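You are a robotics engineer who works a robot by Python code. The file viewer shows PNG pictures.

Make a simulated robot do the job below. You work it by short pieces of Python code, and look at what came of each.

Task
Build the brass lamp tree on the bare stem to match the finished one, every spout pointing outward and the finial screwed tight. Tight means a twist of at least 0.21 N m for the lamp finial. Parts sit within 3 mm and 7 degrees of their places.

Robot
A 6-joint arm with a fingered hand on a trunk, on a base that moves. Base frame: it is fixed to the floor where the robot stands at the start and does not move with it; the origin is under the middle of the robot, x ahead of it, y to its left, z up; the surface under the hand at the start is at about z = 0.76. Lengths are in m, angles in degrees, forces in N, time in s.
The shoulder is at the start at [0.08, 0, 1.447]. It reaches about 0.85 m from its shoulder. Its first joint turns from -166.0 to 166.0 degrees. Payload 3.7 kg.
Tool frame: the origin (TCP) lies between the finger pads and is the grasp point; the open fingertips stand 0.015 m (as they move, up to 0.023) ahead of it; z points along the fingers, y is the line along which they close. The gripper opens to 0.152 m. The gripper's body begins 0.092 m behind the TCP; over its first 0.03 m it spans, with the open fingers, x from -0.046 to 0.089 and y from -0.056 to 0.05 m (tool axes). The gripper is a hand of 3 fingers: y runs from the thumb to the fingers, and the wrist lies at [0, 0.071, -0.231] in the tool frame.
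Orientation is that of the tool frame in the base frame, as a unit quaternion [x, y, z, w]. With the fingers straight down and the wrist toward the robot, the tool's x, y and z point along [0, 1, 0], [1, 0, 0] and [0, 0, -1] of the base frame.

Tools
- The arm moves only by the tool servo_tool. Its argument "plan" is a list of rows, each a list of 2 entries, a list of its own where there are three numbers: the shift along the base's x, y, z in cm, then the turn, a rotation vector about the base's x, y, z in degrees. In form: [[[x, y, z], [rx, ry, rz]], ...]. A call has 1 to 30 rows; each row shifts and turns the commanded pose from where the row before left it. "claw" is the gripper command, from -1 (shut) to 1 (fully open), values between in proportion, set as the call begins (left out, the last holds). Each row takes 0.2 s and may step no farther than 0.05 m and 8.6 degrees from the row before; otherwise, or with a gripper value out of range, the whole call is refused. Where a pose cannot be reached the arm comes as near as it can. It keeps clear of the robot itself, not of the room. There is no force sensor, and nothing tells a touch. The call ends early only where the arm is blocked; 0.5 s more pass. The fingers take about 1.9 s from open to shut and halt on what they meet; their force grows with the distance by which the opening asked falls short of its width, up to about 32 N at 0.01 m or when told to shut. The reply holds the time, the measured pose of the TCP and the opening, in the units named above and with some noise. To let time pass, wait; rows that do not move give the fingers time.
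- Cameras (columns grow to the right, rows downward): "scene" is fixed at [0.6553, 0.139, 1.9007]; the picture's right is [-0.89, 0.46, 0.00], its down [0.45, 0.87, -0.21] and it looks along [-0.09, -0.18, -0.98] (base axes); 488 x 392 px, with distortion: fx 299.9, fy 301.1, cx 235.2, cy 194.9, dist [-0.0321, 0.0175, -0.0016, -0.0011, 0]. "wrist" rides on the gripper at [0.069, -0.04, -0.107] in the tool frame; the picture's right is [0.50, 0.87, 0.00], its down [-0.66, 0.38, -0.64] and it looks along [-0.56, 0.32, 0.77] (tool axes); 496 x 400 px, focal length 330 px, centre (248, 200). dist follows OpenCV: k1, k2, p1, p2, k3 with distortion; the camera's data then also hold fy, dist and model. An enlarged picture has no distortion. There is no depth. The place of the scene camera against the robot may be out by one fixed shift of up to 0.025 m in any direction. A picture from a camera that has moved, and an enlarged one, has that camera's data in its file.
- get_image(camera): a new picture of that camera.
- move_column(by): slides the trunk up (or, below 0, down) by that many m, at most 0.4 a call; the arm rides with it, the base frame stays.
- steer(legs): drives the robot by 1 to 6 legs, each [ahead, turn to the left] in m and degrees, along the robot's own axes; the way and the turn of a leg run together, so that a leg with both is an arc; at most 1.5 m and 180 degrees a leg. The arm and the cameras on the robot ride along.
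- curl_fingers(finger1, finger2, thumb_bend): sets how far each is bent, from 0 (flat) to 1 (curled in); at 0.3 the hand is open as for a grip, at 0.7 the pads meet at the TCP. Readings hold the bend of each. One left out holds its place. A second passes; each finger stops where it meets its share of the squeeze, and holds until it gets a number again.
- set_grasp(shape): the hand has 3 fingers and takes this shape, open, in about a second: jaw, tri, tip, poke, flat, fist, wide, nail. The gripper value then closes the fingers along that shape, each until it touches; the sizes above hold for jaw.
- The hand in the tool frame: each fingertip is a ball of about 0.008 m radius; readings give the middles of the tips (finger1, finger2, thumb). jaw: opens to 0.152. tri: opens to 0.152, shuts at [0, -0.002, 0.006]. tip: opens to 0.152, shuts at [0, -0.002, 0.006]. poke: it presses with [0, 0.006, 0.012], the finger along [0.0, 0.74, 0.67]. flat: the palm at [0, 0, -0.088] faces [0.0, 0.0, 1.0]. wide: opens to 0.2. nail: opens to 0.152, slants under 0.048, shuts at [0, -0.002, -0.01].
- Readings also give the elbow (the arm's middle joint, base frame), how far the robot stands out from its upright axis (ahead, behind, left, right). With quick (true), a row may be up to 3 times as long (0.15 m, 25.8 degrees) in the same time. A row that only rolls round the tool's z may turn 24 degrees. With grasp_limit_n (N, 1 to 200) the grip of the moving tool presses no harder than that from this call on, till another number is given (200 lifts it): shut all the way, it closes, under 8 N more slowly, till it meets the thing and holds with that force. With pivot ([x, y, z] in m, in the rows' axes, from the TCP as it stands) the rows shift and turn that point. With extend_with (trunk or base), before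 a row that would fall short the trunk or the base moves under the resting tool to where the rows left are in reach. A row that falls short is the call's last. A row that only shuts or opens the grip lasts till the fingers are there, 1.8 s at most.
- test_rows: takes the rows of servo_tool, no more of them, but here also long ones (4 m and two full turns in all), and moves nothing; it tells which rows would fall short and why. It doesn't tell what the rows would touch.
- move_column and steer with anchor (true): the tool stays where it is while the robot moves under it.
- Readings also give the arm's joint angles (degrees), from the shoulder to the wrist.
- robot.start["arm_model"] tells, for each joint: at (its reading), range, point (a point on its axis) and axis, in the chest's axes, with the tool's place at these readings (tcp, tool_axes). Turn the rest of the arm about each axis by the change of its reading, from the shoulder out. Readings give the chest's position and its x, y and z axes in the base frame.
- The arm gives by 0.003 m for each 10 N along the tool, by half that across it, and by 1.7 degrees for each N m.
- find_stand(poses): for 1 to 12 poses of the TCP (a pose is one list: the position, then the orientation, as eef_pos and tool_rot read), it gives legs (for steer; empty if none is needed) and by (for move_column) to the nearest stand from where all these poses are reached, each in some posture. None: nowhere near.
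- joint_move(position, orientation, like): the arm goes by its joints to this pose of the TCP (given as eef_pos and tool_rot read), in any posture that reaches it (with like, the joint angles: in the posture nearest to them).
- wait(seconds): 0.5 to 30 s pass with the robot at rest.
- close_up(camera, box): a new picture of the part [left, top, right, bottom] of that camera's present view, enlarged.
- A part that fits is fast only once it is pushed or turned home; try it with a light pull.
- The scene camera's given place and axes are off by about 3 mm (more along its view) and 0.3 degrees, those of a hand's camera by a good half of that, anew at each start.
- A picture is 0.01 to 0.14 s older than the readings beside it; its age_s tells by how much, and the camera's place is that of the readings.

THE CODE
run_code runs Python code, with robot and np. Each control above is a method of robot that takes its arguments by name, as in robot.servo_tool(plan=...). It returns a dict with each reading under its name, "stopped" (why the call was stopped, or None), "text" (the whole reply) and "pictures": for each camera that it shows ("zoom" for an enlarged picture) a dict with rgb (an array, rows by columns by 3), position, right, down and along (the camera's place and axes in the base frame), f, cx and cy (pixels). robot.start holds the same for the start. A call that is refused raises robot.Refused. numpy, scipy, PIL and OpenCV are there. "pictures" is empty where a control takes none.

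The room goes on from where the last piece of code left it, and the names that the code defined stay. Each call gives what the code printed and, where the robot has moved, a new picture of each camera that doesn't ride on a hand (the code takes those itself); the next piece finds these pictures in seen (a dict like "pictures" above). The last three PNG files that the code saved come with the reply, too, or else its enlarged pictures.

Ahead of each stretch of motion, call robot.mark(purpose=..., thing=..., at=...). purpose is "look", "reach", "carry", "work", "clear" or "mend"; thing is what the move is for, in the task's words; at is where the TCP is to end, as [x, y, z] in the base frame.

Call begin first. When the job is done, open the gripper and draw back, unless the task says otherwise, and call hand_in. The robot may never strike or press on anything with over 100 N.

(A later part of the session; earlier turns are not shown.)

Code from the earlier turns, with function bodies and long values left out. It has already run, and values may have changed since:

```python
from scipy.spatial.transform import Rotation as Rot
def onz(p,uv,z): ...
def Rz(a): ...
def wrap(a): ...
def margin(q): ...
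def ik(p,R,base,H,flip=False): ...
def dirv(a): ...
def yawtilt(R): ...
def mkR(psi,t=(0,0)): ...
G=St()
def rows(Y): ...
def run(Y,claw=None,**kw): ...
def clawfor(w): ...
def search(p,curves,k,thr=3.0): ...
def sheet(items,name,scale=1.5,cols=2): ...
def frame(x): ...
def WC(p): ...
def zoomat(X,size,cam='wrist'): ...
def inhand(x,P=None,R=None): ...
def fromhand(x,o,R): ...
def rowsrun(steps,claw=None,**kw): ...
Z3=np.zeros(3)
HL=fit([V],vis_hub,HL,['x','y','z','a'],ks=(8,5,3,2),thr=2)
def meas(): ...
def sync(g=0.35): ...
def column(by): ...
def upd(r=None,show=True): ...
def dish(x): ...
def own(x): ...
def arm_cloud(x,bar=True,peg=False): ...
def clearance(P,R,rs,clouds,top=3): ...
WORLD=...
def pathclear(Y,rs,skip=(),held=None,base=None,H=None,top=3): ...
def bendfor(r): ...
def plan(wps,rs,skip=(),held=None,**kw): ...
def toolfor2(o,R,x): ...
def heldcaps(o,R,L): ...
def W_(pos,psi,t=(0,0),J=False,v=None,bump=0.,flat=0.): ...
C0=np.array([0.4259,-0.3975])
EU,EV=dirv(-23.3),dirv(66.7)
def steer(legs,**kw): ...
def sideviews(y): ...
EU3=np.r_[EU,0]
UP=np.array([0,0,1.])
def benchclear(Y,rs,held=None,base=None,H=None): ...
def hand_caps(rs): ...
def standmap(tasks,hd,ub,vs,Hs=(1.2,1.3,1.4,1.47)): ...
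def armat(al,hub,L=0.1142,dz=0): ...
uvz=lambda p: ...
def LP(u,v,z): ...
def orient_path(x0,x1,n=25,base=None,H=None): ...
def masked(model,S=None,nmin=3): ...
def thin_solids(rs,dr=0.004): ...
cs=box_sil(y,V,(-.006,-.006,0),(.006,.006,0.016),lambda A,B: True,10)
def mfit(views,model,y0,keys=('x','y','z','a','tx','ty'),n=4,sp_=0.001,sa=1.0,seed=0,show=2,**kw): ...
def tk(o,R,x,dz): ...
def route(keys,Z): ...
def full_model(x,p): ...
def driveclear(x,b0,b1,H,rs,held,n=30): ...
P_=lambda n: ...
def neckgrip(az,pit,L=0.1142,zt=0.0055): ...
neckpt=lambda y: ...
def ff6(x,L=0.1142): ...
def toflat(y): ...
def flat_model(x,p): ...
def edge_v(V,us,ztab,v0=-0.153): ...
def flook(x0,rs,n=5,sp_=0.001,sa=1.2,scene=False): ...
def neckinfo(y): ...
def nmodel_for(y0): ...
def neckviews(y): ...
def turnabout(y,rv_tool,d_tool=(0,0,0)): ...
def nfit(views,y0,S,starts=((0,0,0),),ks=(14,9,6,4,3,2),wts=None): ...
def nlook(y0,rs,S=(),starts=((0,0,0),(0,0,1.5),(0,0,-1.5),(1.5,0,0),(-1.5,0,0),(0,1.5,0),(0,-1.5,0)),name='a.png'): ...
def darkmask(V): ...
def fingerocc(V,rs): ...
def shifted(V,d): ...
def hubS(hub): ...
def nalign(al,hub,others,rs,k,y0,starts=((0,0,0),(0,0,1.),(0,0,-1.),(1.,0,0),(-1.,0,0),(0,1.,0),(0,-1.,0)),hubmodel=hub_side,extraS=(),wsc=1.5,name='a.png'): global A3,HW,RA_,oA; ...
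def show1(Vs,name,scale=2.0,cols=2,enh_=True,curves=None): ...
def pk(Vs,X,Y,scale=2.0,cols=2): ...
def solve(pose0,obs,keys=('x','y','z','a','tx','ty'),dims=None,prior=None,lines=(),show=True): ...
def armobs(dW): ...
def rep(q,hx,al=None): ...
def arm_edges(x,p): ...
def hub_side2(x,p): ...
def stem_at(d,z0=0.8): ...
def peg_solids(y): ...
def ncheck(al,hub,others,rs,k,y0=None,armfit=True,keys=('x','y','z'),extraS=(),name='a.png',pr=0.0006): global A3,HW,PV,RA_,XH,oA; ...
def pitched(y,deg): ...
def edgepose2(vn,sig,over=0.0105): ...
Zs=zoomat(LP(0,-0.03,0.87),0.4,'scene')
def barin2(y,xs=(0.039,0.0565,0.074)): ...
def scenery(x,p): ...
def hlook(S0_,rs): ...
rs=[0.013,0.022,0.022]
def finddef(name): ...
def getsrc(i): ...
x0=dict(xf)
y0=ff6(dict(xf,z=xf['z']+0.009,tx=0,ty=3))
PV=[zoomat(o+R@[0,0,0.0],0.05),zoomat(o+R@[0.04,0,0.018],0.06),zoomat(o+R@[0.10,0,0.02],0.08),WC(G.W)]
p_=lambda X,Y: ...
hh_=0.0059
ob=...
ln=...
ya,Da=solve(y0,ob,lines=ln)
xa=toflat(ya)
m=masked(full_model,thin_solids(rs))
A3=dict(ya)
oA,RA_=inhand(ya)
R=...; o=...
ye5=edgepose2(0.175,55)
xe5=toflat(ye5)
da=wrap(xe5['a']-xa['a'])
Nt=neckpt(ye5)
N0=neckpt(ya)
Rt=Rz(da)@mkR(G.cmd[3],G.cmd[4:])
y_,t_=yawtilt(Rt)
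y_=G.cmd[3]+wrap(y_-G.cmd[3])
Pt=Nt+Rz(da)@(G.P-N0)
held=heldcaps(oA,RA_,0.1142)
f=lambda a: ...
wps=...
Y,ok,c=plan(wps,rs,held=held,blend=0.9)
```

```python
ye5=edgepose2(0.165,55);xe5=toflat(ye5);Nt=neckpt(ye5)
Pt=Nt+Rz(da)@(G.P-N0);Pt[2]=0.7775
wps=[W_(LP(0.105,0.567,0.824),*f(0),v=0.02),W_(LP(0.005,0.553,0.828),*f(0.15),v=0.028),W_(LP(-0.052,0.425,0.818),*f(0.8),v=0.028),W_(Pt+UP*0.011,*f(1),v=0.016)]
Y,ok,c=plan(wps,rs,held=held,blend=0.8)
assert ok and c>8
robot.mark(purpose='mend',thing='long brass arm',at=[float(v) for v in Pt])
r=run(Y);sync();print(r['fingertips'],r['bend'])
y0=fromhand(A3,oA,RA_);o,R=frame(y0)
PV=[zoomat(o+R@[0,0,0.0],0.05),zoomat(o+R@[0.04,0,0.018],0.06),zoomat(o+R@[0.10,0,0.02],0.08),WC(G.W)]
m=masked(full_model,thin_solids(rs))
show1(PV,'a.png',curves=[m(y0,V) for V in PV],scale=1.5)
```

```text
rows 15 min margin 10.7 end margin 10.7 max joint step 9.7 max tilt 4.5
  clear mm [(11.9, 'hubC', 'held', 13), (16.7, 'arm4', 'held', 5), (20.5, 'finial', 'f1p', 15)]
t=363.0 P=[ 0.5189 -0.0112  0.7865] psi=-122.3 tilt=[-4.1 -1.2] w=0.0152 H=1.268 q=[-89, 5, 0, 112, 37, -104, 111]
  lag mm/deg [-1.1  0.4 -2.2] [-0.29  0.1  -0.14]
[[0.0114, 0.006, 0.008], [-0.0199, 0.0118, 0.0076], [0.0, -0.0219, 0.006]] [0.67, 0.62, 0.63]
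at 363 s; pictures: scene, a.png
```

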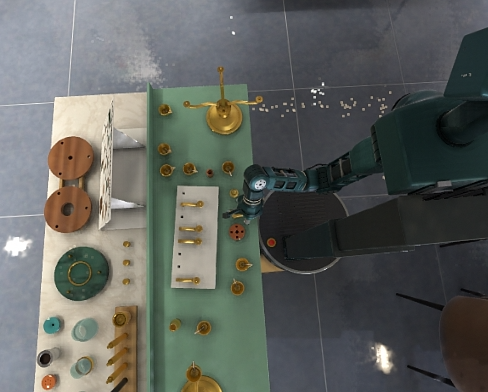

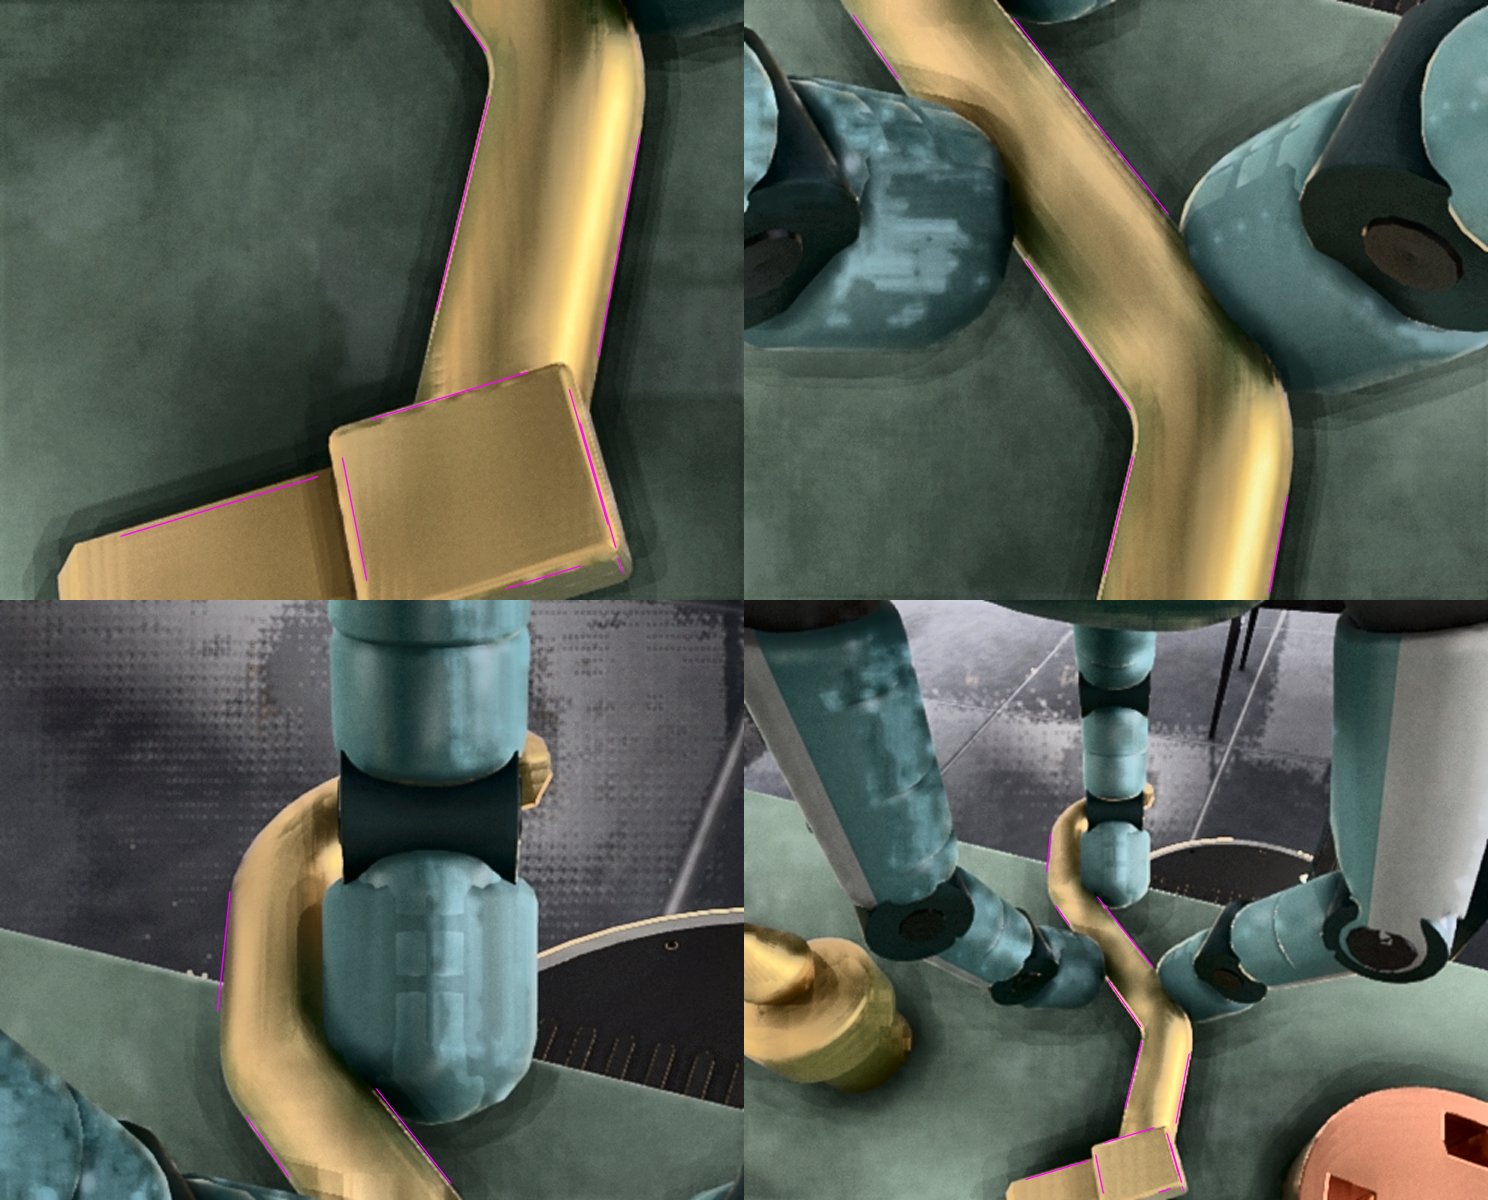

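```python
def edge_u(V,vs,ztab,u0=-0.103):
    c=[np.array([LP(u0,v,ztab) for v in vs])];e,n,w=search(V,c,14,3);pts=np.array([onz(V,q,ztab) for q in e[w>0]]);uu=(pts[:,:2]-C0)@EU;return np.round(np.median(uu),4),np.round(uu.std(),4),len(pts)
Wc=WC(G.W)
for zt in (0.758,0.760,0.762): print(zt,edge_u(PV[2],np.linspace(0.343,0.358,12),zt),edge_u(PV[2],np.linspace(0.405,0.42,12),zt))
print('neck',uvz(neckpt(y0)),'P',uvz(G.P))
o,R=frame(y0);print([(s,uvz(o+R@[s,0,h])) for s,h in ((0,-0.02),(0,0.0),(0.0284,0.0237),(0.0825,0.0061),(0.108,0.0123),(0.1142,0.034))])
print([(G.P+G.R@np.array(t))[2].round(4) for t in G.last['fingertips']])
Zs=zoomat(LP(-0.10,0.39,0.76),0.25,'scene')
cs=[np.array([LP(-0.103,v,0.76) for v in np.linspace(0.28,0.5,30)])]
sheet([(PV[2],cs),(Zs,cs)],'a.png',scale=1.5)
```

```text
Traceback (most recent call last):
  File "code359", line 4, in <module>
    for zt in (0.758,0.760,0.762): print(zt,edge_u(PV[2],np.linspace(0.343,0.358,12),zt),edge_u(PV[2],np.linspace(0.405,0.42,12),zt))
                                                                                         ~~~~~~^^^^^^^^^^^^^^^^^^^^^^^^^^^^^^^^^^^^^
  File "code359", line 2, in edge_u
    c=[np.array([LP(u0,v,ztab) for v in vs])];e,n,w=search(V,c,14,3);pts=np.array([onz(V,q,ztab) for q in e[w>0]]);uu=(pts[:,:2]-C0)@EU;return np.round(np.median(uu),4),np.round(uu.std(),4),len(pts)
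                                                                                                                       ~~~^^^^^^
IndexError: too many indices for array: array is 1-dimensional, but 2 were indexed
at 363 s; pictures: none, as the robot has not moved
```

```python
for zt in (0.758,0.760,0.762):
    print(zt,[uvz(onz(*pk(PV,X,Y,1.5),zt)) for X,Y in ((10,930),(200,979),(560,1061),(735,1106),(760,796),(1470,966))])
print('neck',uvz(neckpt(y0)),'P',uvz(G.P))
o,R=frame(y0);print([(s,uvz(o+R@[s,0,h])) for s,h in ((0,-0.02),(0,0.0),(0.0284,0.0237),(0.0825,0.0061),(0.108,0.0123),(0.1142,0.034))])
print([(G.P+G.R@np.array(t))[2].round(4) for t in G.last['fingertips']])
Zs=zoomat(LP(-0.10,0.39,0.76),0.25,'scene')
cs=[np.array([LP(-0.103,v,0.76) for v in np.linspace(0.28,0.5,30)])]
sheet([(PV[2],cs),(Zs,cs)],'a.png',scale=1.5)
```

```text
0.758 ['u -0.1059 v 0.3158 z 0.7580', 'u -0.1055 v 0.3433 z 0.7580', 'u -0.1064 v 0.3894 z 0.7580', 'u -0.1061 v 0.4099 z 0.7580', 'u -0.1037 v 0.1981 z 0.7580', 'u -0.1057 v 0.4891 z 0.7580']
0.76 ['u -0.1043 v 0.3174 z 0.7600', 'u -0.1039 v 0.3445 z 0.7600', 'u -0.1048 v 0.3899 z 0.7600', 'u -0.1045 v 0.4101 z 0.7600', 'u -0.1021 v 0.2015 z 0.7600', 'u -0.1042 v 0.4882 z 0.7600']
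0.762 ['u -0.1028 v 0.3190 z 0.7620', 'u -0.1024 v 0.3457 z 0.7620', 'u -0.1032 v 0.3904 z 0.7620', 'u -0.1029 v 0.4103 z 0.7620', 'u -0.1006 v 0.2048 z 0.7620', 'u -0.1026 v 0.4873 z 0.7620']
neck u -0.1147 v 0.3619 z 0.7793 P u -0.0674 v 0.3916 z 0.7865
[(0, 'u -0.0008 v 0.3921 z 0.7736'), (0, 'u -0.0121 v 0.4086 z 0.7753'), (0.0284, 'u -0.0489 v 0.4119 z 0.7779'), (0.0825, 'u -0.0834 v 0.3667 z 0.7775'), (0.108, 'u -0.1079 v 0.3572 z 0.7786'), (0.1142, 'u -0.1253 v 0.3715 z 0.7805')]
[np.float64(0.7795), np.float64(0.7784), np.float64(0.7795)]
at 363 s; pictures: a.png
```

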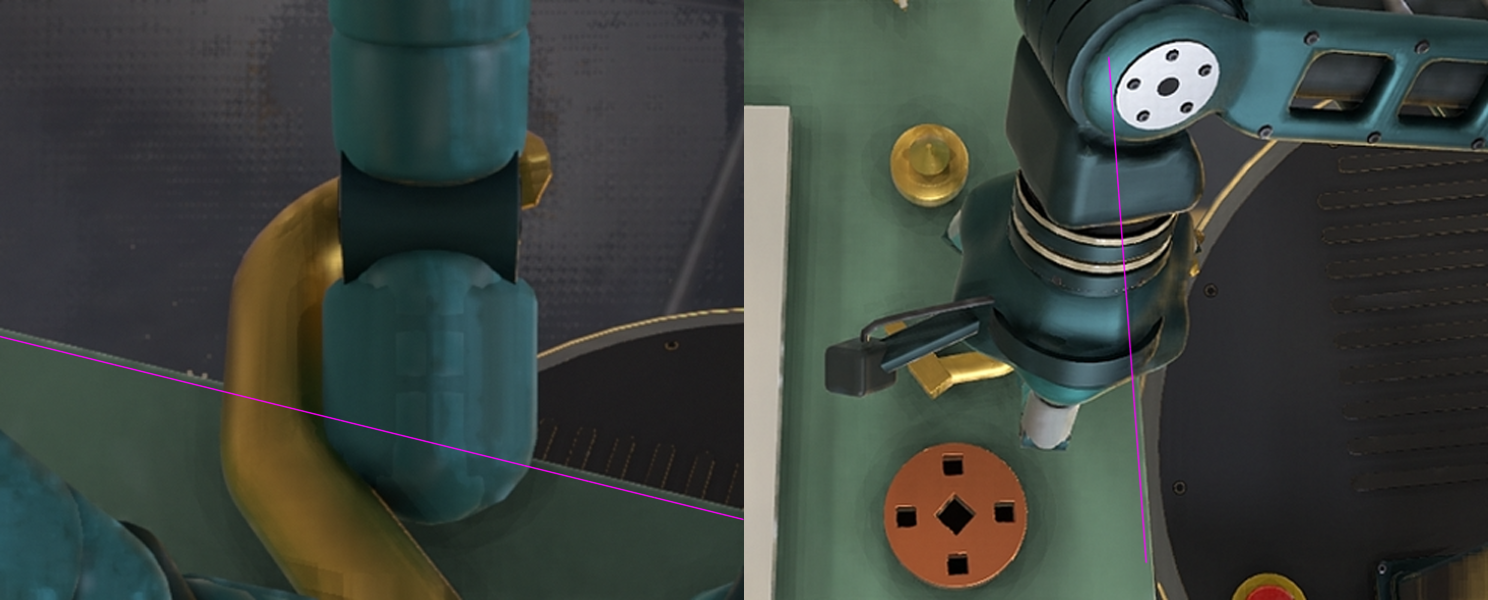

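```python
G.cmd=meas()
r=rowsrun([(-UP*0.0035,Z3),(-UP*0.0028,Z3),(-UP*0.0012,Z3)]);print(r['fingertips'],[(G.P+G.R@np.array(t))[2].round(4) for t in G.last['fingertips']])
y0=fromhand(A3,oA,RA_);print(uvz(neckpt(y0)))
assert G.P[2]<0.7805 and (neckpt(y0)[:2]-C0)@EU>-0.118
r=robot.curl_fingers(finger1=bendfor(0.018));upd(r);print(r['bend'],r['fingertips']);rs=[0.018,0.022,0.022]
x0=dict(toflat(y0),tx=0,ty=0,z=0.7662)
xf=flook(x0,rs,n=6)
```

```text
t=363.6 P=[ 0.518  -0.0121  0.7809] psi=-122.2 tilt=[-4.2 -1.2] w=0.0152 H=1.268 q=[-88, 5, 0, 111, 37, -103, 111]
  cmd [   0.5184   -0.0109    0.7788 -122.2862   -4.1848   -1.3468] lag mm [-0.4 -1.3  1.9]
[[0.0114, 0.006, 0.008], [-0.0199, 0.0118, 0.0076], [0.0, -0.0219, 0.006]] [np.float64(0.7739), np.float64(0.7728), np.float64(0.7738)]
u -0.1151 v 0.3606 z 0.7736
Traceback (most recent call last):
  File "code361", line 4, in <module>
    assert G.P[2]<0.7805 and (neckpt(y0)[:2]-C0)@EU>-0.118
           ^^^^^^^^^^^^^^^^^^^^^^^^^^^^^^^^^^^^^^^^^^^^^^^
AssertionError
at 364 s; pictures: scene
```

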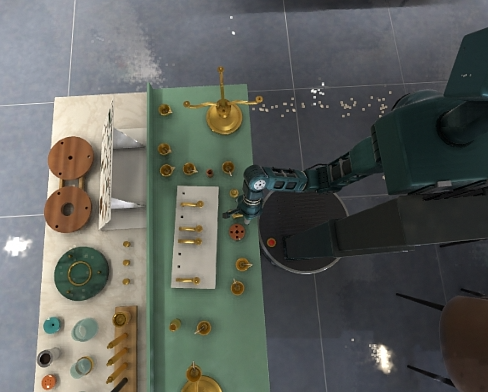

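```python
o,R=frame(y0)
PV=[zoomat(o+R@[0,0,0.0],0.05),zoomat(o+R@[0.04,0,0.018],0.06),zoomat(o+R@[0.10,0,0.02],0.08),WC(G.W)]
m=masked(full_model,thin_solids(rs))
show1(PV,'a.png',curves=[m(y0,V) for V in PV],scale=1.5)
print([(s,uvz(o+R@[s,0,h])) for s,h in ((0,-0.02),(0,0.0),(0.0284,0.0237),(0.0825,0.0061))])
```

```text
[(0, 'u -0.0012 v 0.3910 z 0.7680'), (0, 'u -0.0125 v 0.4074 z 0.7697'), (0.0284, 'u -0.0493 v 0.4106 z 0.7723'), (0.0825, 'u -0.0838 v 0.3654 z 0.7719')]
at 364 s; pictures: a.png
```

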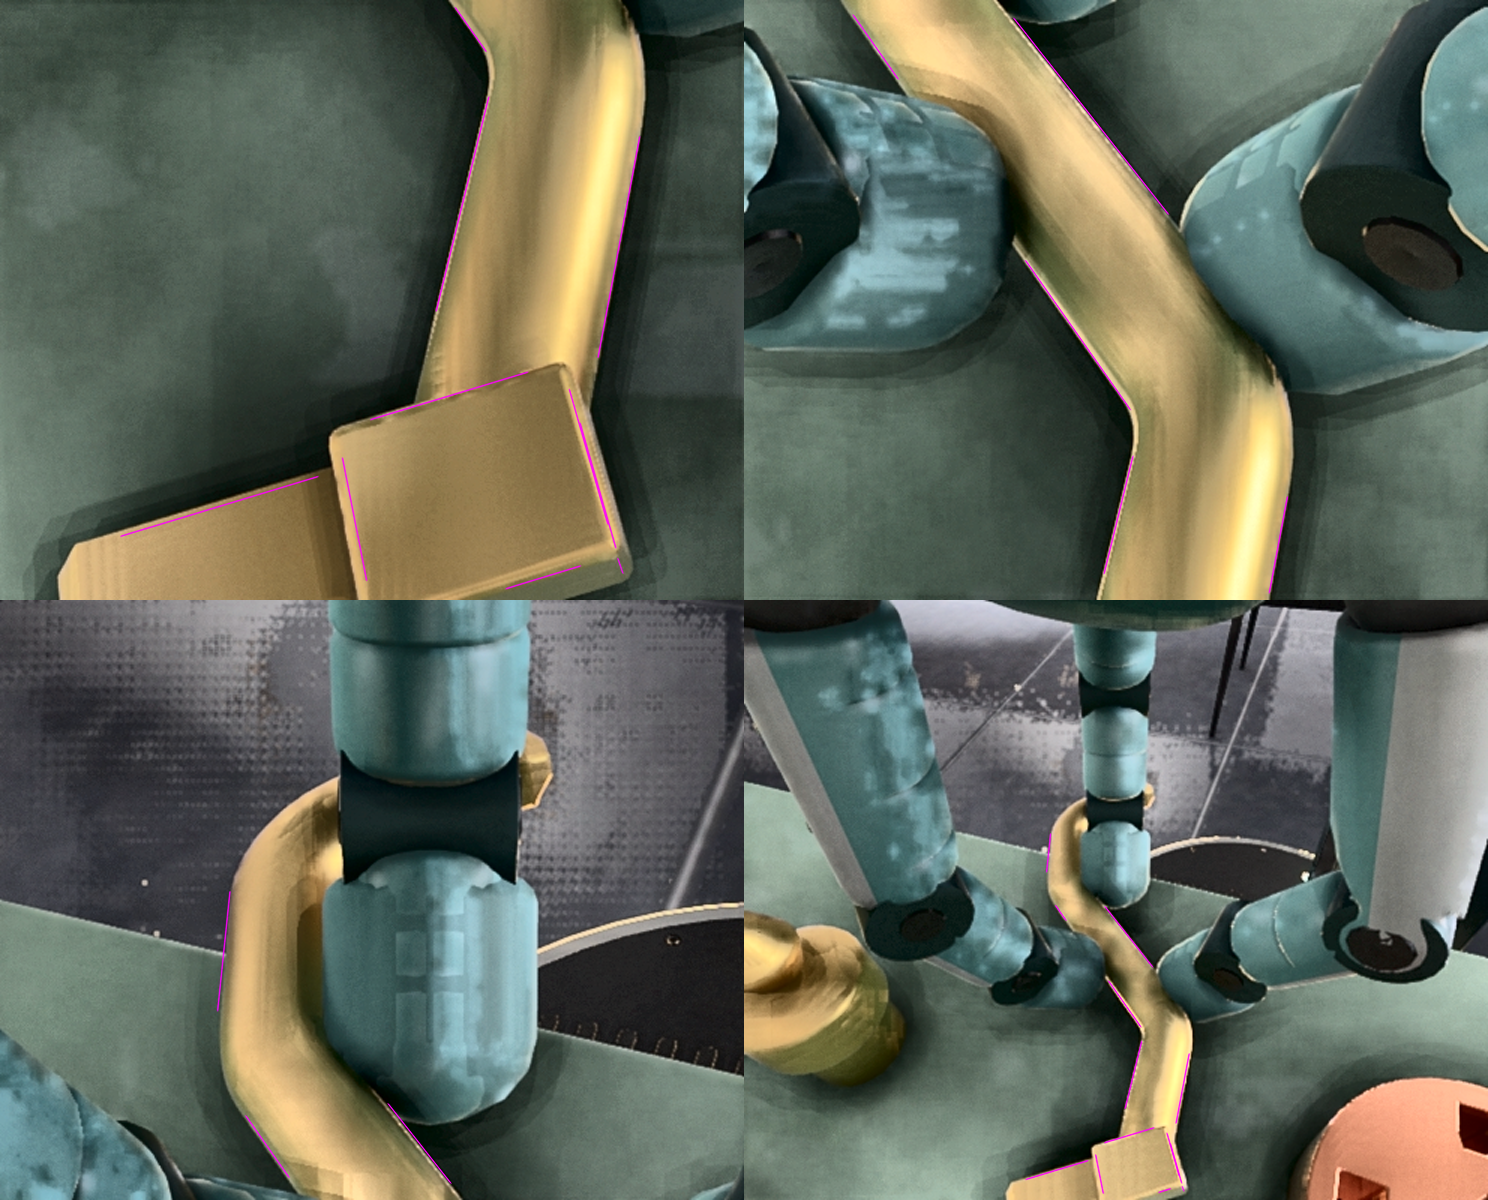

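```python
r=rowsrun([(-UP*0.0015+EU3*0.0005,Z3),(-UP*0.0008,Z3)]);print(r['fingertips'],[(G.P+G.R@np.array(t))[2].round(4) for t in G.last['fingertips']])
y0=fromhand(A3,oA,RA_);print(uvz(neckpt(y0)))
assert (neckpt(y0)[:2]-C0)@EU>-0.118
r=robot.curl_fingers(finger1=bendfor(0.018));upd(r);print(r['bend'],r['fingertips']);rs=[0.018,0.022,0.022]
x0=dict(toflat(y0),tx=0,ty=0,z=0.7662)
xf=flook(x0,rs,n=6)
```

```text
t=364.4 P=[ 0.5196 -0.0115  0.7793] psi=-122.4 tilt=[-4.2 -1.2] w=0.0152 H=1.268 q=[-88, 5, 0, 111, 37, -102, 110]
  cmd [   0.5188   -0.0111    0.7765 -122.2862   -4.1848   -1.3468] lag mm [ 0.1 -1.1  2.6]
[[0.0114, 0.006, 0.008], [-0.0199, 0.0118, 0.0076], [0.0, -0.0219, 0.006]] [np.float64(0.7722), np.float64(0.7711), np.float64(0.7722)]
u -0.1140 v 0.3619 z 0.7720
t=365.3 P=[ 0.5195 -0.0111  0.7788] psi=-122.4 tilt=[-4.2 -1.2] w=0.02 H=1.269 q=[-88, 5, 0, 110, 37, -102, 110]
[0.63, 0.63, 0.63] [[0.0177, 0.0098, 0.0083], [-0.019, 0.0104, 0.0066], [0.0, -0.021, 0.0055]]
   162 {'x': 0.5795, 'y': -0.0202, 'z': 0.7734, 'a': -170.3, 'tx': -5.2, 'ty': -3.1}
   156 {'x': 0.5795, 'y': -0.02, 'z': 0.774, 'a': -170.1, 'tx': -7.4, 'ty': -3.4}
own [5.67 2.14] a -170.3 heights [(0, np.float64(0.7726)), (0.0284, np.float64(0.77)), (0.0825, np.float64(0.7697)), (0.108, np.float64(0.7681)), (0.1142, np.float64(0.7658))] neck u -0.1118 v 0.3633 z 0.7673
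at 365 s; pictures: scene, a.png
```

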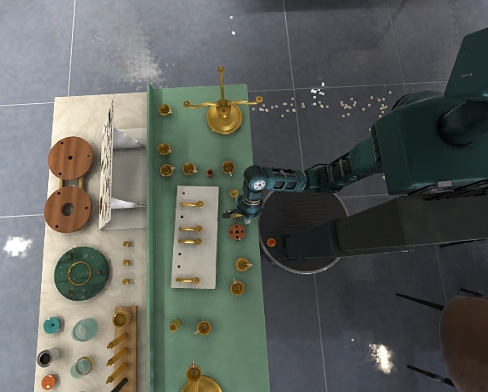

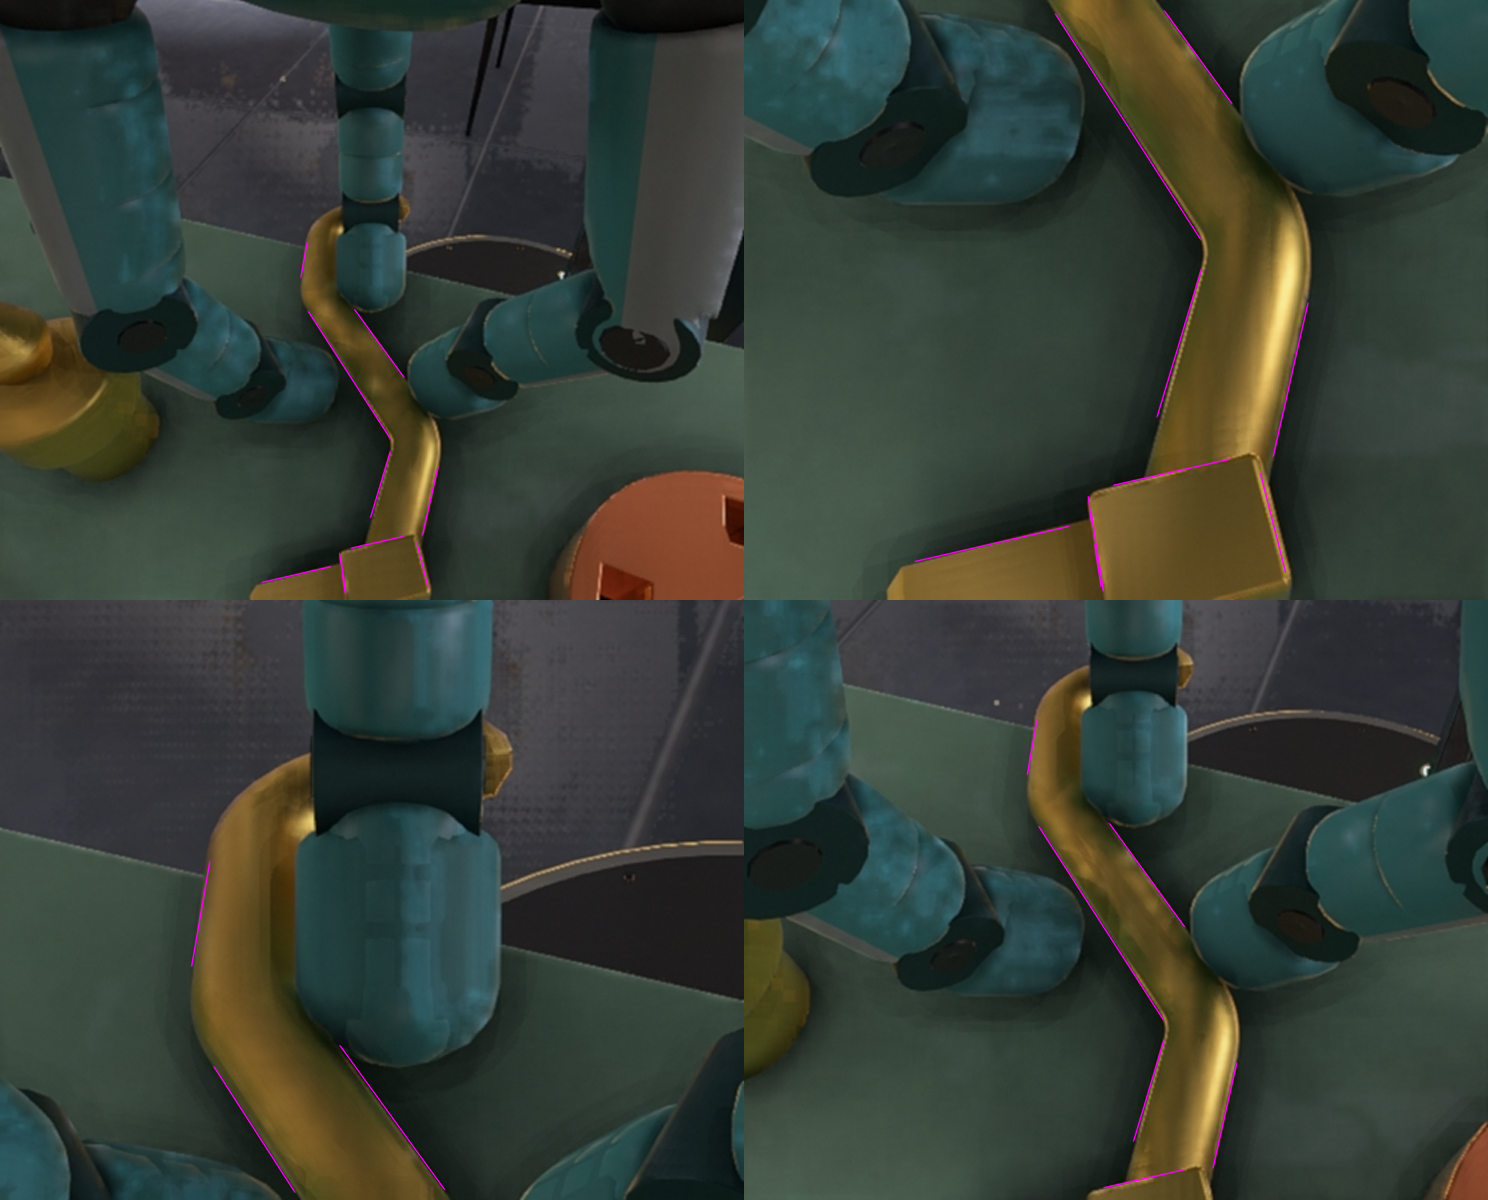

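```python
Wc=WC(G.W);VV=sideviews(ff6(x0));m=masked(flat_model,thin_solids(rs))
xe=mfit([Wc]+VV,m,dict(x0,a=-170),keys=('x','y','z','a'),n=6,sp_=0.001,sa=1,ks=(12,8,5,3,2),show=3)
yE=ff6(xe);print(uvz(neckpt(yE)),uvz(frame(yE)[0]));barin2(yE)
WORLD['a5']=arm_cloud(yE,peg=True)
oN,RN=neckgrip(234,14,zt=0.0075);Pn,psn,tn=toolfor2(oN,RN,yE);Rn=mkR(psn,tn);print(uvz(Pn),psn,tn,Rn.round(2))
for r_ in (0.026,0.013): print(r_,[(nm,round(((Pn+Rn@a)[:2]-C0)@EU+0.1043+r,4),round((Pn+Rn@a)[2]-0.7608,4)) for nm,a,b,r in hand_caps([r_]*3) if nm[-1]=='t'],clearance(Pn,Rn,[r_]*3,{'a5':WORLD['a5']},4))
Ppre=Pn-Rn[:,2]*0.05
oG,RG=neckgrip(227,15,zt=0.0055)
tasks={'grip':[(Pn,psn,tn),(Ppre,psn,tn),(Pn+UP*0.04,psn,tn)],'ins':tk(oG,RG,armat(67.2,HL),0.04)}
standmap(tasks,-111.8,0.143,[0.22,0.3,0.39,0.45,0.5,0.55,0.6,0.65],Hs=(1.0,1.05,1.1,1.15,1.2,1.25,1.3,1.35,1.4,1.47))
print(finddef('armat'),finddef('SOCK'))
```

```text
150 {'x': 0.5781, 'y': -0.0201, 'z': 0.7675, 'a': -169.8}
   148 {'x': 0.5782, 'y': -0.0201, 'z': 0.7675, 'a': -169.8}
   145 {'x': 0.5781, 'y': -0.0201, 'z': 0.7675, 'a': -169.8}
u -0.1131 v 0.3622 z 0.7675 u -0.0094 v 0.4068 z 0.7675
bar (pusher frame) [[-0.0168, -0.0032, 0.0113], [0.0016, -0.0035, 0.0116], [0.0201, -0.0036, 0.0119]] tips [[-0.0004, -0.0202, 0.0083], [0.0185, 0.0113, 0.0066], [-0.0182, 0.0105, 0.0055]]
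u -0.1186 v 0.3673 z 0.7675 -191.81598940637576 [-82.1011 -36.8702] [[-0.54 -0.74  0.41]
 [-0.24 -0.33 -0.91]
 [ 0.81 -0.59  0.  ]]
0.026 [('f1t', np.float64(-0.0176), np.float64(0.0173)), ('f2t', np.float64(0.0003), np.float64(-0.0192)), ('tht', np.float64(0.0127), np.float64(0.022)), ('wrist', np.float64(-0.1034), np.float64(-0.0109))] [(7.4, 'thd', 'a5'), (7.6, 'f2d', 'a5'), (7.7, 'tht', 'a5'), (8.5, 'f2t', 'a5')]
0.013 [('f1t', np.float64(-0.0096), np.float64(0.012)), ('f2t', np.float64(-0.0006), np.float64(-0.0062)), ('tht', np.float64(0.0055), np.float64(0.0143)), ('wrist', np.float64(-0.1034), np.float64(-0.0109))] [(-4.4, 'thd', 'a5'), (-3.6, 'f2d', 'a5'), (-1.8, 'f1d', 'a5'), (-0.9, 'f1t', 'a5')]
heading -111.8 u 0.143    v:      0.22      0.30      0.39      0.45      0.50      0.55      0.60      0.65
grip                           -    7@1.05    8@1.05   31@1.15   38@1.15   40@1.15   39@1.10   41@1.10
ins                      11@1.47   11@1.40   16@1.35   20@1.30   19@1.20         -         -         -
(216, 'def armat(al,hub,L=0.1142,dz=0): S=SOCK(al,hub);return dict(AM,x=S[0],y=S[1],z=S[2]+dz,a=al,tx=0,ty=0,L=L)') None
at 365 s; pictures: 1310_zoom.png, 1311_zoom.png, 1312_zoom.png
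```

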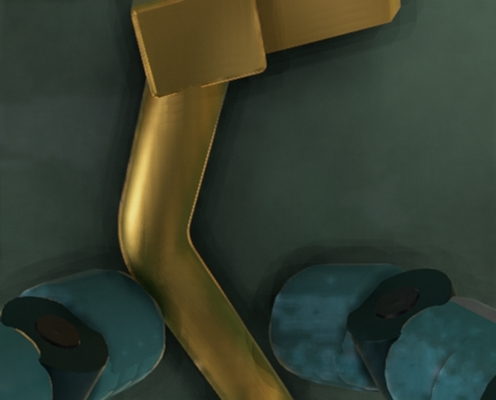

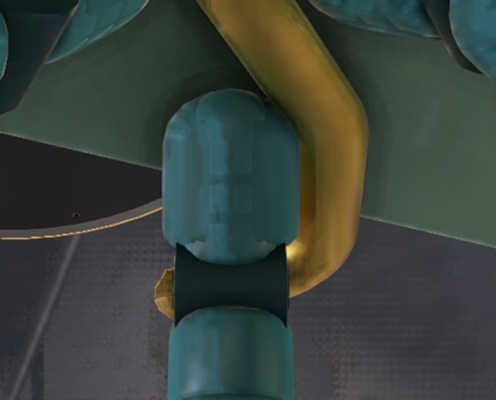

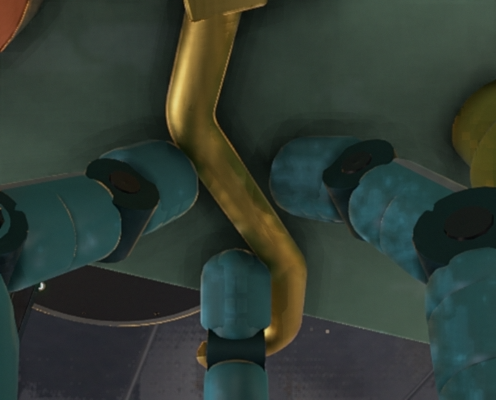

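```python
dv_=0.25;hd=G.base[2];dvv=-np.r_[dirv(hd),0]*dv_;b1=(G.base[0]+dvv[0],G.base[1]+dvv[1],hd);print(np.array(b1[:2])@EU,np.array(b1[:2])@EV)
for H in (1.1,1.13,1.16,1.19,1.22): print(H,[round(margin(ik(p,Rn,b1,H))) for p in (Pn,Ppre,Pn+UP*0.04)],ik(Pn,Rn,b1,H).round(0))
Hn=1.16;dH=Hn-G.H
x0=np.r_[G.cmd[:3]+UP*0.035,G.cmd[3:]];x1=np.r_[Ppre-UP*dH-dvv,psn,tn];Z=orient_path(x0,x1)
for z in Z[::4]: print(uvz(z[:3]),z[3:].round(0))
rs=[0.026]*3
keys=[(0,x0[:3]),(0.3,LP(-0.085,0.34,0.885)),(0.65,LP(-0.12,0.25,0.90)),(1,x1[:3])]
Y,ok,c=plan([W_(G.cmd[:3]+UP*0.014,G.cmd[3],G.cmd[4:],v=0.015),W_(x0[:3],x0[3],x0[4:],v=0.03)]+route(keys,Z),rs,wmax=8.4,blend=0.4,skip=('a5',));benchclear(Y[3:],rs)
pathclear(Y[2:],rs)
driveclear(x1,G.base,b1,G.H,rs,None)
Yc=np.array([np.r_[Ppre-UP*dH*(1-a),psn,tn] for a in np.linspace(0,1,15)]);pathclear(Yc,rs,(),None,base=b1,H=Hn);benchclear(Yc[-1:],rs,base=b1,H=Hn);benchclear([np.r_[Pn,psn,tn]],rs,base=b1,H=Hn)
print(robot.test_rows(plan=rows(Y))['text'])
```

```text
0.13691197368553912 0.46816310313476456
1.1 [34, 31, 25] [-37. -27.   0. 113. 124. -50.   2.]
1.13 [36, 32, 32] [-37. -26.   0. 106. 128. -54.  -4.]
1.16 [33, 34, 37] [-37. -24.   0.  98. 131. -58. -10.]
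1.19 [30, 33, 34] [-37. -22.   0.  89. 134. -62. -15.]
1.22 [28, 31, 31] [-37. -19.   0.  79. 136. -67. -20.]
u -0.0675 v 0.3916 z 0.8114 [-122.   -4.   -1.]
u -0.0602 v 0.3978 z 0.7940 [-115.    4.  -17.]
u -0.0478 v 0.3977 z 0.8024 [-115.    8.  -37.]
u -0.0348 v 0.3718 z 0.8303 [-124.    2.  -57.]
u -0.0367 v 0.3117 z 0.8621 [-140.  -20.  -71.]
u -0.0718 v 0.2288 z 0.8809 [-164.  -54.  -67.]
u -0.1488 v 0.1513 z 0.8763 [-192.  -82.  -37.]
rows 20 min margin 0.6 end margin 34.4 max joint step 10.3 max tilt 90.0
  clear mm [(11.9, 'finial', 'f1p', 1), (21.4, 'hubC', 'thm', 1), (281.0, 'wall', 'cam', 1)]
  bench (0.055, 'f2t', 0)
  clear mm [(24.1, 'finial', 'f1m', 1), (27.2, 'a5', 'f2t', 1), (43.4, 'hubC', 'thd', 1)]
drive clear [('a5', (54.7, 'f2p', np.float64(0.72))), ('wall', (424.9, 'tht', np.float64(0.0)))]
  clear mm [(18.0, 'a5', 'f2t', 11), (423.6, 'wall', 'tht', 11)]
  bench (0.032, 'tht', 0)
  bench (0.001, 'f2t', 0)
would fall short: row 14, 15, 16, 17, 18, 19, 20 (row 14: the arm would meet the robot's body; short by 0.008 m and 4.0 degrees; the last pose is in reach with the trunk moved by 0.1 m; with extend_with the robot looks for a place from which the rows are in reach)
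fingertips at the last pose, as now bent (base frame): [[0.336, -0.215, 0.886], [0.354, -0.205, 0.857], [0.367, -0.199, 0.891]]
at 365 s; pictures: scene
```

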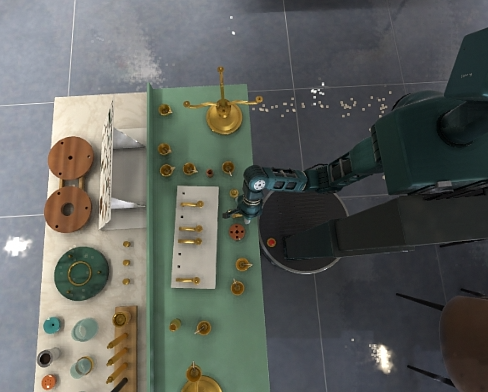

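```python
def quat(R): return [float(v) for v in Rot.from_matrix(R).as_quat()]
print(robot.find_stand(poses=[[*map(float,p),*quat(Rn)] for p in (Pn,Ppre,Pn+UP*0.04)])['text'])
for dv_,Hn in ((0.25,1.16),(0.30,1.16),(0.35,1.14),(0.40,1.12)):
    dvv=-np.r_[dirv(hd),0]*dv_;dH=Hn-G.H
    x1=np.r_[Ppre-UP*dH-dvv,psn,tn];Z=orient_path(x0,x1)
    e=(x1[:3]-x0[:3])
    keys=[(0,x0[:3]),(0.25,x0[:3]+e*0.2+UP*0.055),(0.6,x0[:3]+e*0.62+UP*0.05+EU3*0.02),(1,x1[:3])]
    Y,ok,c=plan([W_(G.cmd[:3]+UP*0.014,G.cmd[3],G.cmd[4:],v=0.015),W_(x0[:3],x0[3],x0[4:],v=0.03)]+route(keys,Z),rs,wmax=8.4,blend=0.4,skip=('a5',));pathclear(Y[4:],rs)
    t=robot.test_rows(plan=rows(Y)+rows(np.array([Y[-1],np.r_[Y[-1,:3]+Rn[:,2]*0.05,Y[-1,3:]]])))['text'];print(dv_,Hn,uvz(x1[:3]),t.split('\n')[0])
```

```text
legs: [[0.0, 45.0], [-0.1061, 0.0], [0.0, -45.0]]
by: -0.1
rows 20 min margin -0.4 end margin 34.4 max joint step 9.7 max tilt 90.0
  clear mm [(11.9, 'finial', 'f1p', 1), (21.4, 'hubC', 'thm', 1), (281.0, 'wall', 'cam', 1)]
  clear mm [(41.2, 'finial', 'f1t', 1), (65.3, 'a5', 'f2t', 1), (339.0, 'wall', 'f1p', 1)]
0.25 1.16 u -0.1489 v 0.1512 z 0.8764 would fall short: row 15, 16, 17, 18, 19, 20 (row 15: the arm would meet the robot's body; short by 0.004 m and 2.0 degrees; the last pose is in reach with the trunk moved by 0.05 m; with extend_with the robot looks for a place from which the rows are in reach)
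rows 19 min margin -0.5 end margin 41.2 max joint step 10.4 max tilt 90.0
  clear mm [(11.9, 'finial', 'f1p', 1), (21.4, 'hubC', 'thm', 1), (59.2, 'L157', 'f1t', 19)]
  clear mm [(42.9, 'finial', 'f1t', 1), (59.2, 'L157', 'f1t', 15), (72.8, 'a5', 'f2t', 1)]
0.3 1.16 u -0.1476 v 0.1012 z 0.8764 would fall short: row 17, 18, 19 (row 17: the arm would meet the robot's body; short by 0.015 m and 8.0 degrees; another posture of the arm reaches the last pose; with extend_with the robot looks for a place from which the rows are in reach)
rows 18 min margin -0.5 end margin 42.9 max joint step 10.9 max tilt 90.0
  clear mm [(11.9, 'finial', 'f1p', 1), (17.3, 'L157', 'f1t', 18), (21.5, 'hubC', 'thm', 1)]
  clear mm [(17.3, 'L157', 'f1t', 14), (81.4, 'a5', 'f2t', 1), (347.5, 'wall', 'f1m', 1)]
0.35 1.14 u -0.1463 v 0.0512 z 0.8964 every row is in reach
rows 18 min margin -0.9 end margin 42.7 max joint step 11.2 max tilt 90.0
  clear mm [(-11.2, 'L157', 'f2t', 18), (11.9, 'finial', 'f1p', 1), (21.4, 'hubC', 'thm', 1)]
  clear mm [(-11.2, 'L157', 'f2t', 14), (84.8, 'a5', 'f2t', 1), (105.9, 'stem', 'f1t', 9)]
0.4 1.12 u -0.1449 v 0.0012 z 0.9164 would fall short: row 5 (row 5: joint 5 at its end (1 is at the shoulder); short by 0.014 m and 2.0 degrees; another posture of the arm reaches the last pose; with extend_with the robot looks for a place from which the rows are in reach)
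at 365 s; pictures: scene
```

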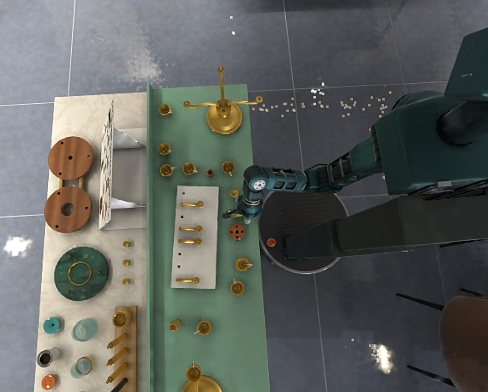

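```python
dv_,Hn=0.345,1.13
dvv=-np.r_[dirv(hd),0]*dv_;dH=Hn-G.H;b1=(G.base[0]+dvv[0],G.base[1]+dvv[1],hd)
x0=np.r_[G.cmd[:3]+UP*0.028,G.cmd[3:]]
x1=np.r_[Ppre-UP*dH-dvv,psn,tn];Z=orient_path(x0,x1)
for z in Z[::3]: print(uvz(z[:3]),z[3:].round(0))
keys=[(0,x0[:3]),(0.125,LP(-0.055,0.385,0.835)),(0.25,LP(-0.04,0.36,0.868)),(0.45,LP(-0.04,0.29,0.90)),(0.75,LP(-0.08,0.17,0.915)),(1,x1[:3])]
Y,ok,c=plan([W_(G.cmd[:3]+UP*0.014,G.cmd[3],G.cmd[4:],v=0.015),W_(x0[:3],x0[3],x0[4:],v=0.03)]+route(keys,Z),rs,wmax=8.4,blend=0.4,skip=('a5',));pathclear(Y[2:],rs);pathclear(Y[4:],rs);benchclear(Y[3:],rs)
print([round(margin(ik(y[:3],mkR(y[3],y[4:]),G.base,G.H))) for y in Y])
t=robot.test_rows(plan=rows(Y)+rows(np.array([Y[-1],np.r_[Y[-1,:3]+Rn[:,2]*0.05,Y[-1,3:]]])))['text'];print(t.split('\n')[0])
driveclear(x1,G.base,b1,G.H,rs,None)
```

```text
u -0.0675 v 0.3916 z 0.8044 [-122.   -4.   -1.]
u -0.0554 v 0.3762 z 0.7950 [-120.    0.  -11.]
u -0.0423 v 0.3584 z 0.7958 [-121.    3.  -23.]
u -0.0293 v 0.3329 z 0.8069 [-125.    2.  -37.]
u -0.0205 v 0.2952 z 0.8262 [-132.   -5.  -49.]
u -0.0220 v 0.2439 z 0.8502 [-142.  -19.  -59.]
u -0.0407 v 0.1818 z 0.8745 [-155.  -38.  -63.]
u -0.0817 v 0.1159 z 0.8944 [-172.  -61.  -56.]
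u -0.1463 v 0.0563 z 0.9063 [-192.  -82.  -37.]
rows 18 min margin 7.9 end margin 44.1 max joint step 8.1 max tilt 90.0
  clear mm [(11.9, 'finial', 'f1p', 1), (21.4, 'hubC', 'thm', 1), (26.6, 'L157', 'f1t', 18)]
  clear mm [(23.0, 'finial', 'f1m', 1), (25.3, 'a5', 'f2t', 1), (26.6, 'L157', 'f1t', 16)]
  clear mm [(26.6, 'L157', 'f1t', 14), (30.1, 'finial', 'f1t', 1), (65.5, 'a5', 'f2t', 1)]
  bench (0.052, 'f2t', 0)
[13, 12, 9, 8, 8, 10, 12, 13, 16, 18, 20, 22, 24, 27, 31, 34, 39, 42, 44]
every row is in reach
drive clear [('L157', (26.6, 'f1t', np.float64(0.0))), ('a5', (77.0, 'f2p', np.float64(0.79))), ('wall', (429.1, 'tht', np.float64(0.0)))]
at 365 s; pictures: scene
```

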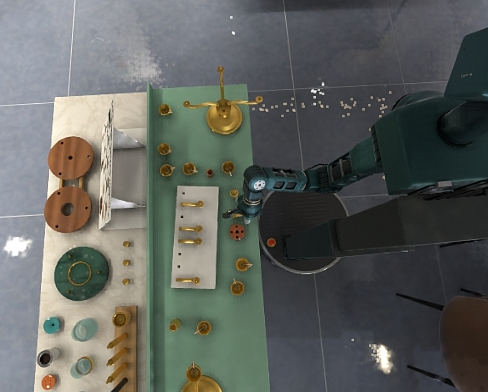

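```python
sh_=G.R@Rz(120)@[0,0.002,0];sh_[2]=0
Y,ok,c=plan([W_(G.cmd[:3]+UP*0.014+sh_*1.3,G.cmd[3],G.cmd[4:],v=0.015),W_(x0[:3]+sh_,x0[3],x0[4:],v=0.03)]+route(keys,Z),rs,wmax=8.4,blend=0.4,skip=('a5',))
print([uvz(y[:3]) for y in Y[:4]]);assert ok
robot.mark(purpose='mend',thing='long brass arm',at=[float(v) for v in Pn])
k=2
r=run(Y[:k+1]);print(uvz(G.P))
r=run(Y[k:],claw=clawfor(0.036));sync();print(r['fingertips'])
Zs=zoomat(LP(-0.07,0.38,0.765),0.2,'scene')
xs_=mfit([Zs],flat_model,dict(xe,z=0.766),keys=('x','y','a'),n=3)
print(uvz(neckpt(ff6(xs_))),xs_['sc'])
sheet([(Zs,flat_model(xs_,Zs))],'a.png',scale=2)
```

```text
rows 18 min margin 7.9 end margin 44.1 max joint step 8.1 max tilt 90.0
  clear mm [(12.2, 'finial', 'f1p', 1), (21.4, 'hubC', 'thm', 1), (26.6, 'L157', 'f1t', 18)]
['u -0.0675 v 0.3916 z 0.7765', 'u -0.0684 v 0.3924 z 0.7837', 'u -0.0670 v 0.3922 z 0.8042', 'u -0.0568 v 0.3861 z 0.8305']
t=366.1 P=[ 0.5208 -0.0125  0.8078] psi=-121.5 tilt=[-3.5 -2.4] w=0.0189 H=1.269 q=[-88, 6, 0, 115, 39, -107, 113]
u -0.0651 v 0.3911 z 0.8078
t=369.9 P=[ 0.3133 -0.2873  0.9076] psi=-191.6 tilt=[-81.9 -36.6] w=0.0355 H=1.269 q=[-15, -20, 0, 102, 116, -70, 12]
  lag mm/deg [-1.2  0.1  1.1] [0.17 0.16 0.2 ]
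[[0.022, 0.0128, 0.0055], [-0.0233, 0.0124, 0.0062], [-0.0006, -0.0262, 0.0058]]
   143 {'x': 0.5777, 'y': -0.0197, 'a': -169.8}
   142 {'x': 0.5777, 'y': -0.0197, 'a': -169.8}
u -0.1136 v 0.3624 z 0.7660 143.23216284399663
at 370 s; pictures: scene, a.png
```

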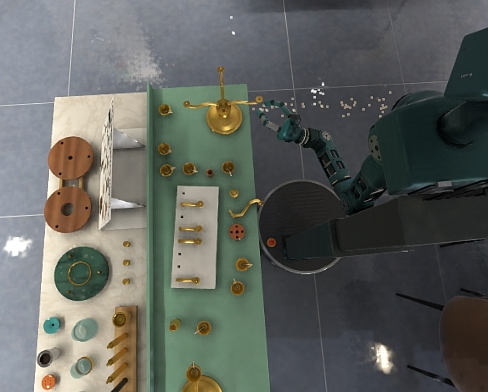

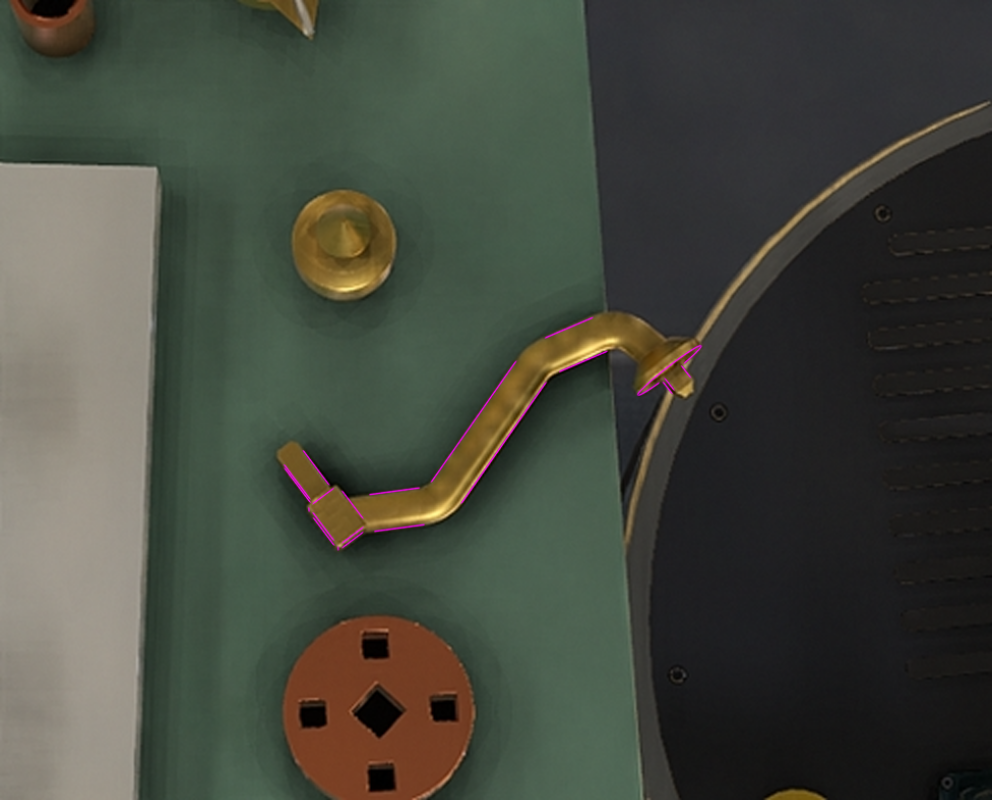

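```python
upd();print(uvz(G.P),np.round(G.base,3),G.H,G.last['clock'],G.last['robot x, y, heading'] if 'robot x, y, heading' in G.last else '')
print(dv_,Hn,uvz(Ppre),uvz(Pn))
```

```text
t=369.9 P=[ 0.3133 -0.2873  0.9076] psi=-191.6 tilt=[-81.9 -36.6] w=0.0355 H=1.269 q=[-15, -20, 0, 102, 116, -70, 12]
u -0.1470 v 0.0567 z 0.9076 [   0.218    0.144 -111.796] 1.2689 369.9 [0.2161, 0.1431, -111.9]
0.345 1.13 u -0.1554 v 0.4011 z 0.7675 u -0.1186 v 0.3673 z 0.7675
at 370 s; pictures: none, as the robot has not moved
```

```python
robot.mark(purpose='mend',thing='long brass arm',at=[float(v) for v in Pn])
r=steer([[-dv_,0]]);print(uvz(G.P),'want',uvz(Ppre),G.psi,psn)
dH=Ppre[2]-G.P[2]
Yc=np.array([np.r_[G.P+UP*dH*a,G.cmd[3:]] for a in np.linspace(0,1,15)]);cl=pathclear(Yc,rs,(),None,H=G.H+dH);bc=benchclear(Yc[-1:],rs,H=G.H+dH)
assert cl[0][0]>8 and bc>0.012
r=column(dH)
xf=flook(dict(xe),rs,n=5,sp_=0.002)
```

```text
t=372.3 P=[0.4375 0.0217 0.9067] psi=-191.7 tilt=[-81.8 -36.6] w=0.0355 H=1.269 q=[-15, -20, 0, 102, 116, -70, 12]
  base [0.3422, 0.4548, -111.9] [   0.341    0.455 -111.943]
u -0.1552 v 0.3896 z 0.9067 want u -0.1554 v 0.4011 z 0.7675 -191.7218710233491 -191.81598940637576
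  clear mm [(11.4, 'a5', 'f2t', 12), (423.2, 'wall', 'tht', 12)]
  bench (0.032, 'tht', 0)
t=374.5 P=[0.4373 0.0249 0.7683] psi=-191.7 tilt=[-81.9 -36.4] w=0.0355 H=1.129 q=[-15, -20, 0, 103, 116, -70, 12]
  lag mm/deg [-0.1  2.3  1. ] [-0.01 -0.04  0.1 ]
   171 {'x': 0.5704, 'y': -0.0154, 'z': 0.7672, 'a': -171.2, 'tx': -1.1, 'ty': 0.4}
   118 {'x': 0.5894, 'y': -0.0258, 'z': 0.7614, 'a': -167.3, 'tx': -6.7, 'ty': -2.2}
own [ 1.07 -0.58] a -171.2 heights [(0, np.float64(0.767)), (0.0284, np.float64(0.767)), (0.0825, np.float64(0.7679)), (0.108, np.float64(0.768)), (0.1142, np.float64(0.7677))] neck u -0.1231 v 0.3661 z 0.7679
at 375 s; pictures: scene, a.png
```

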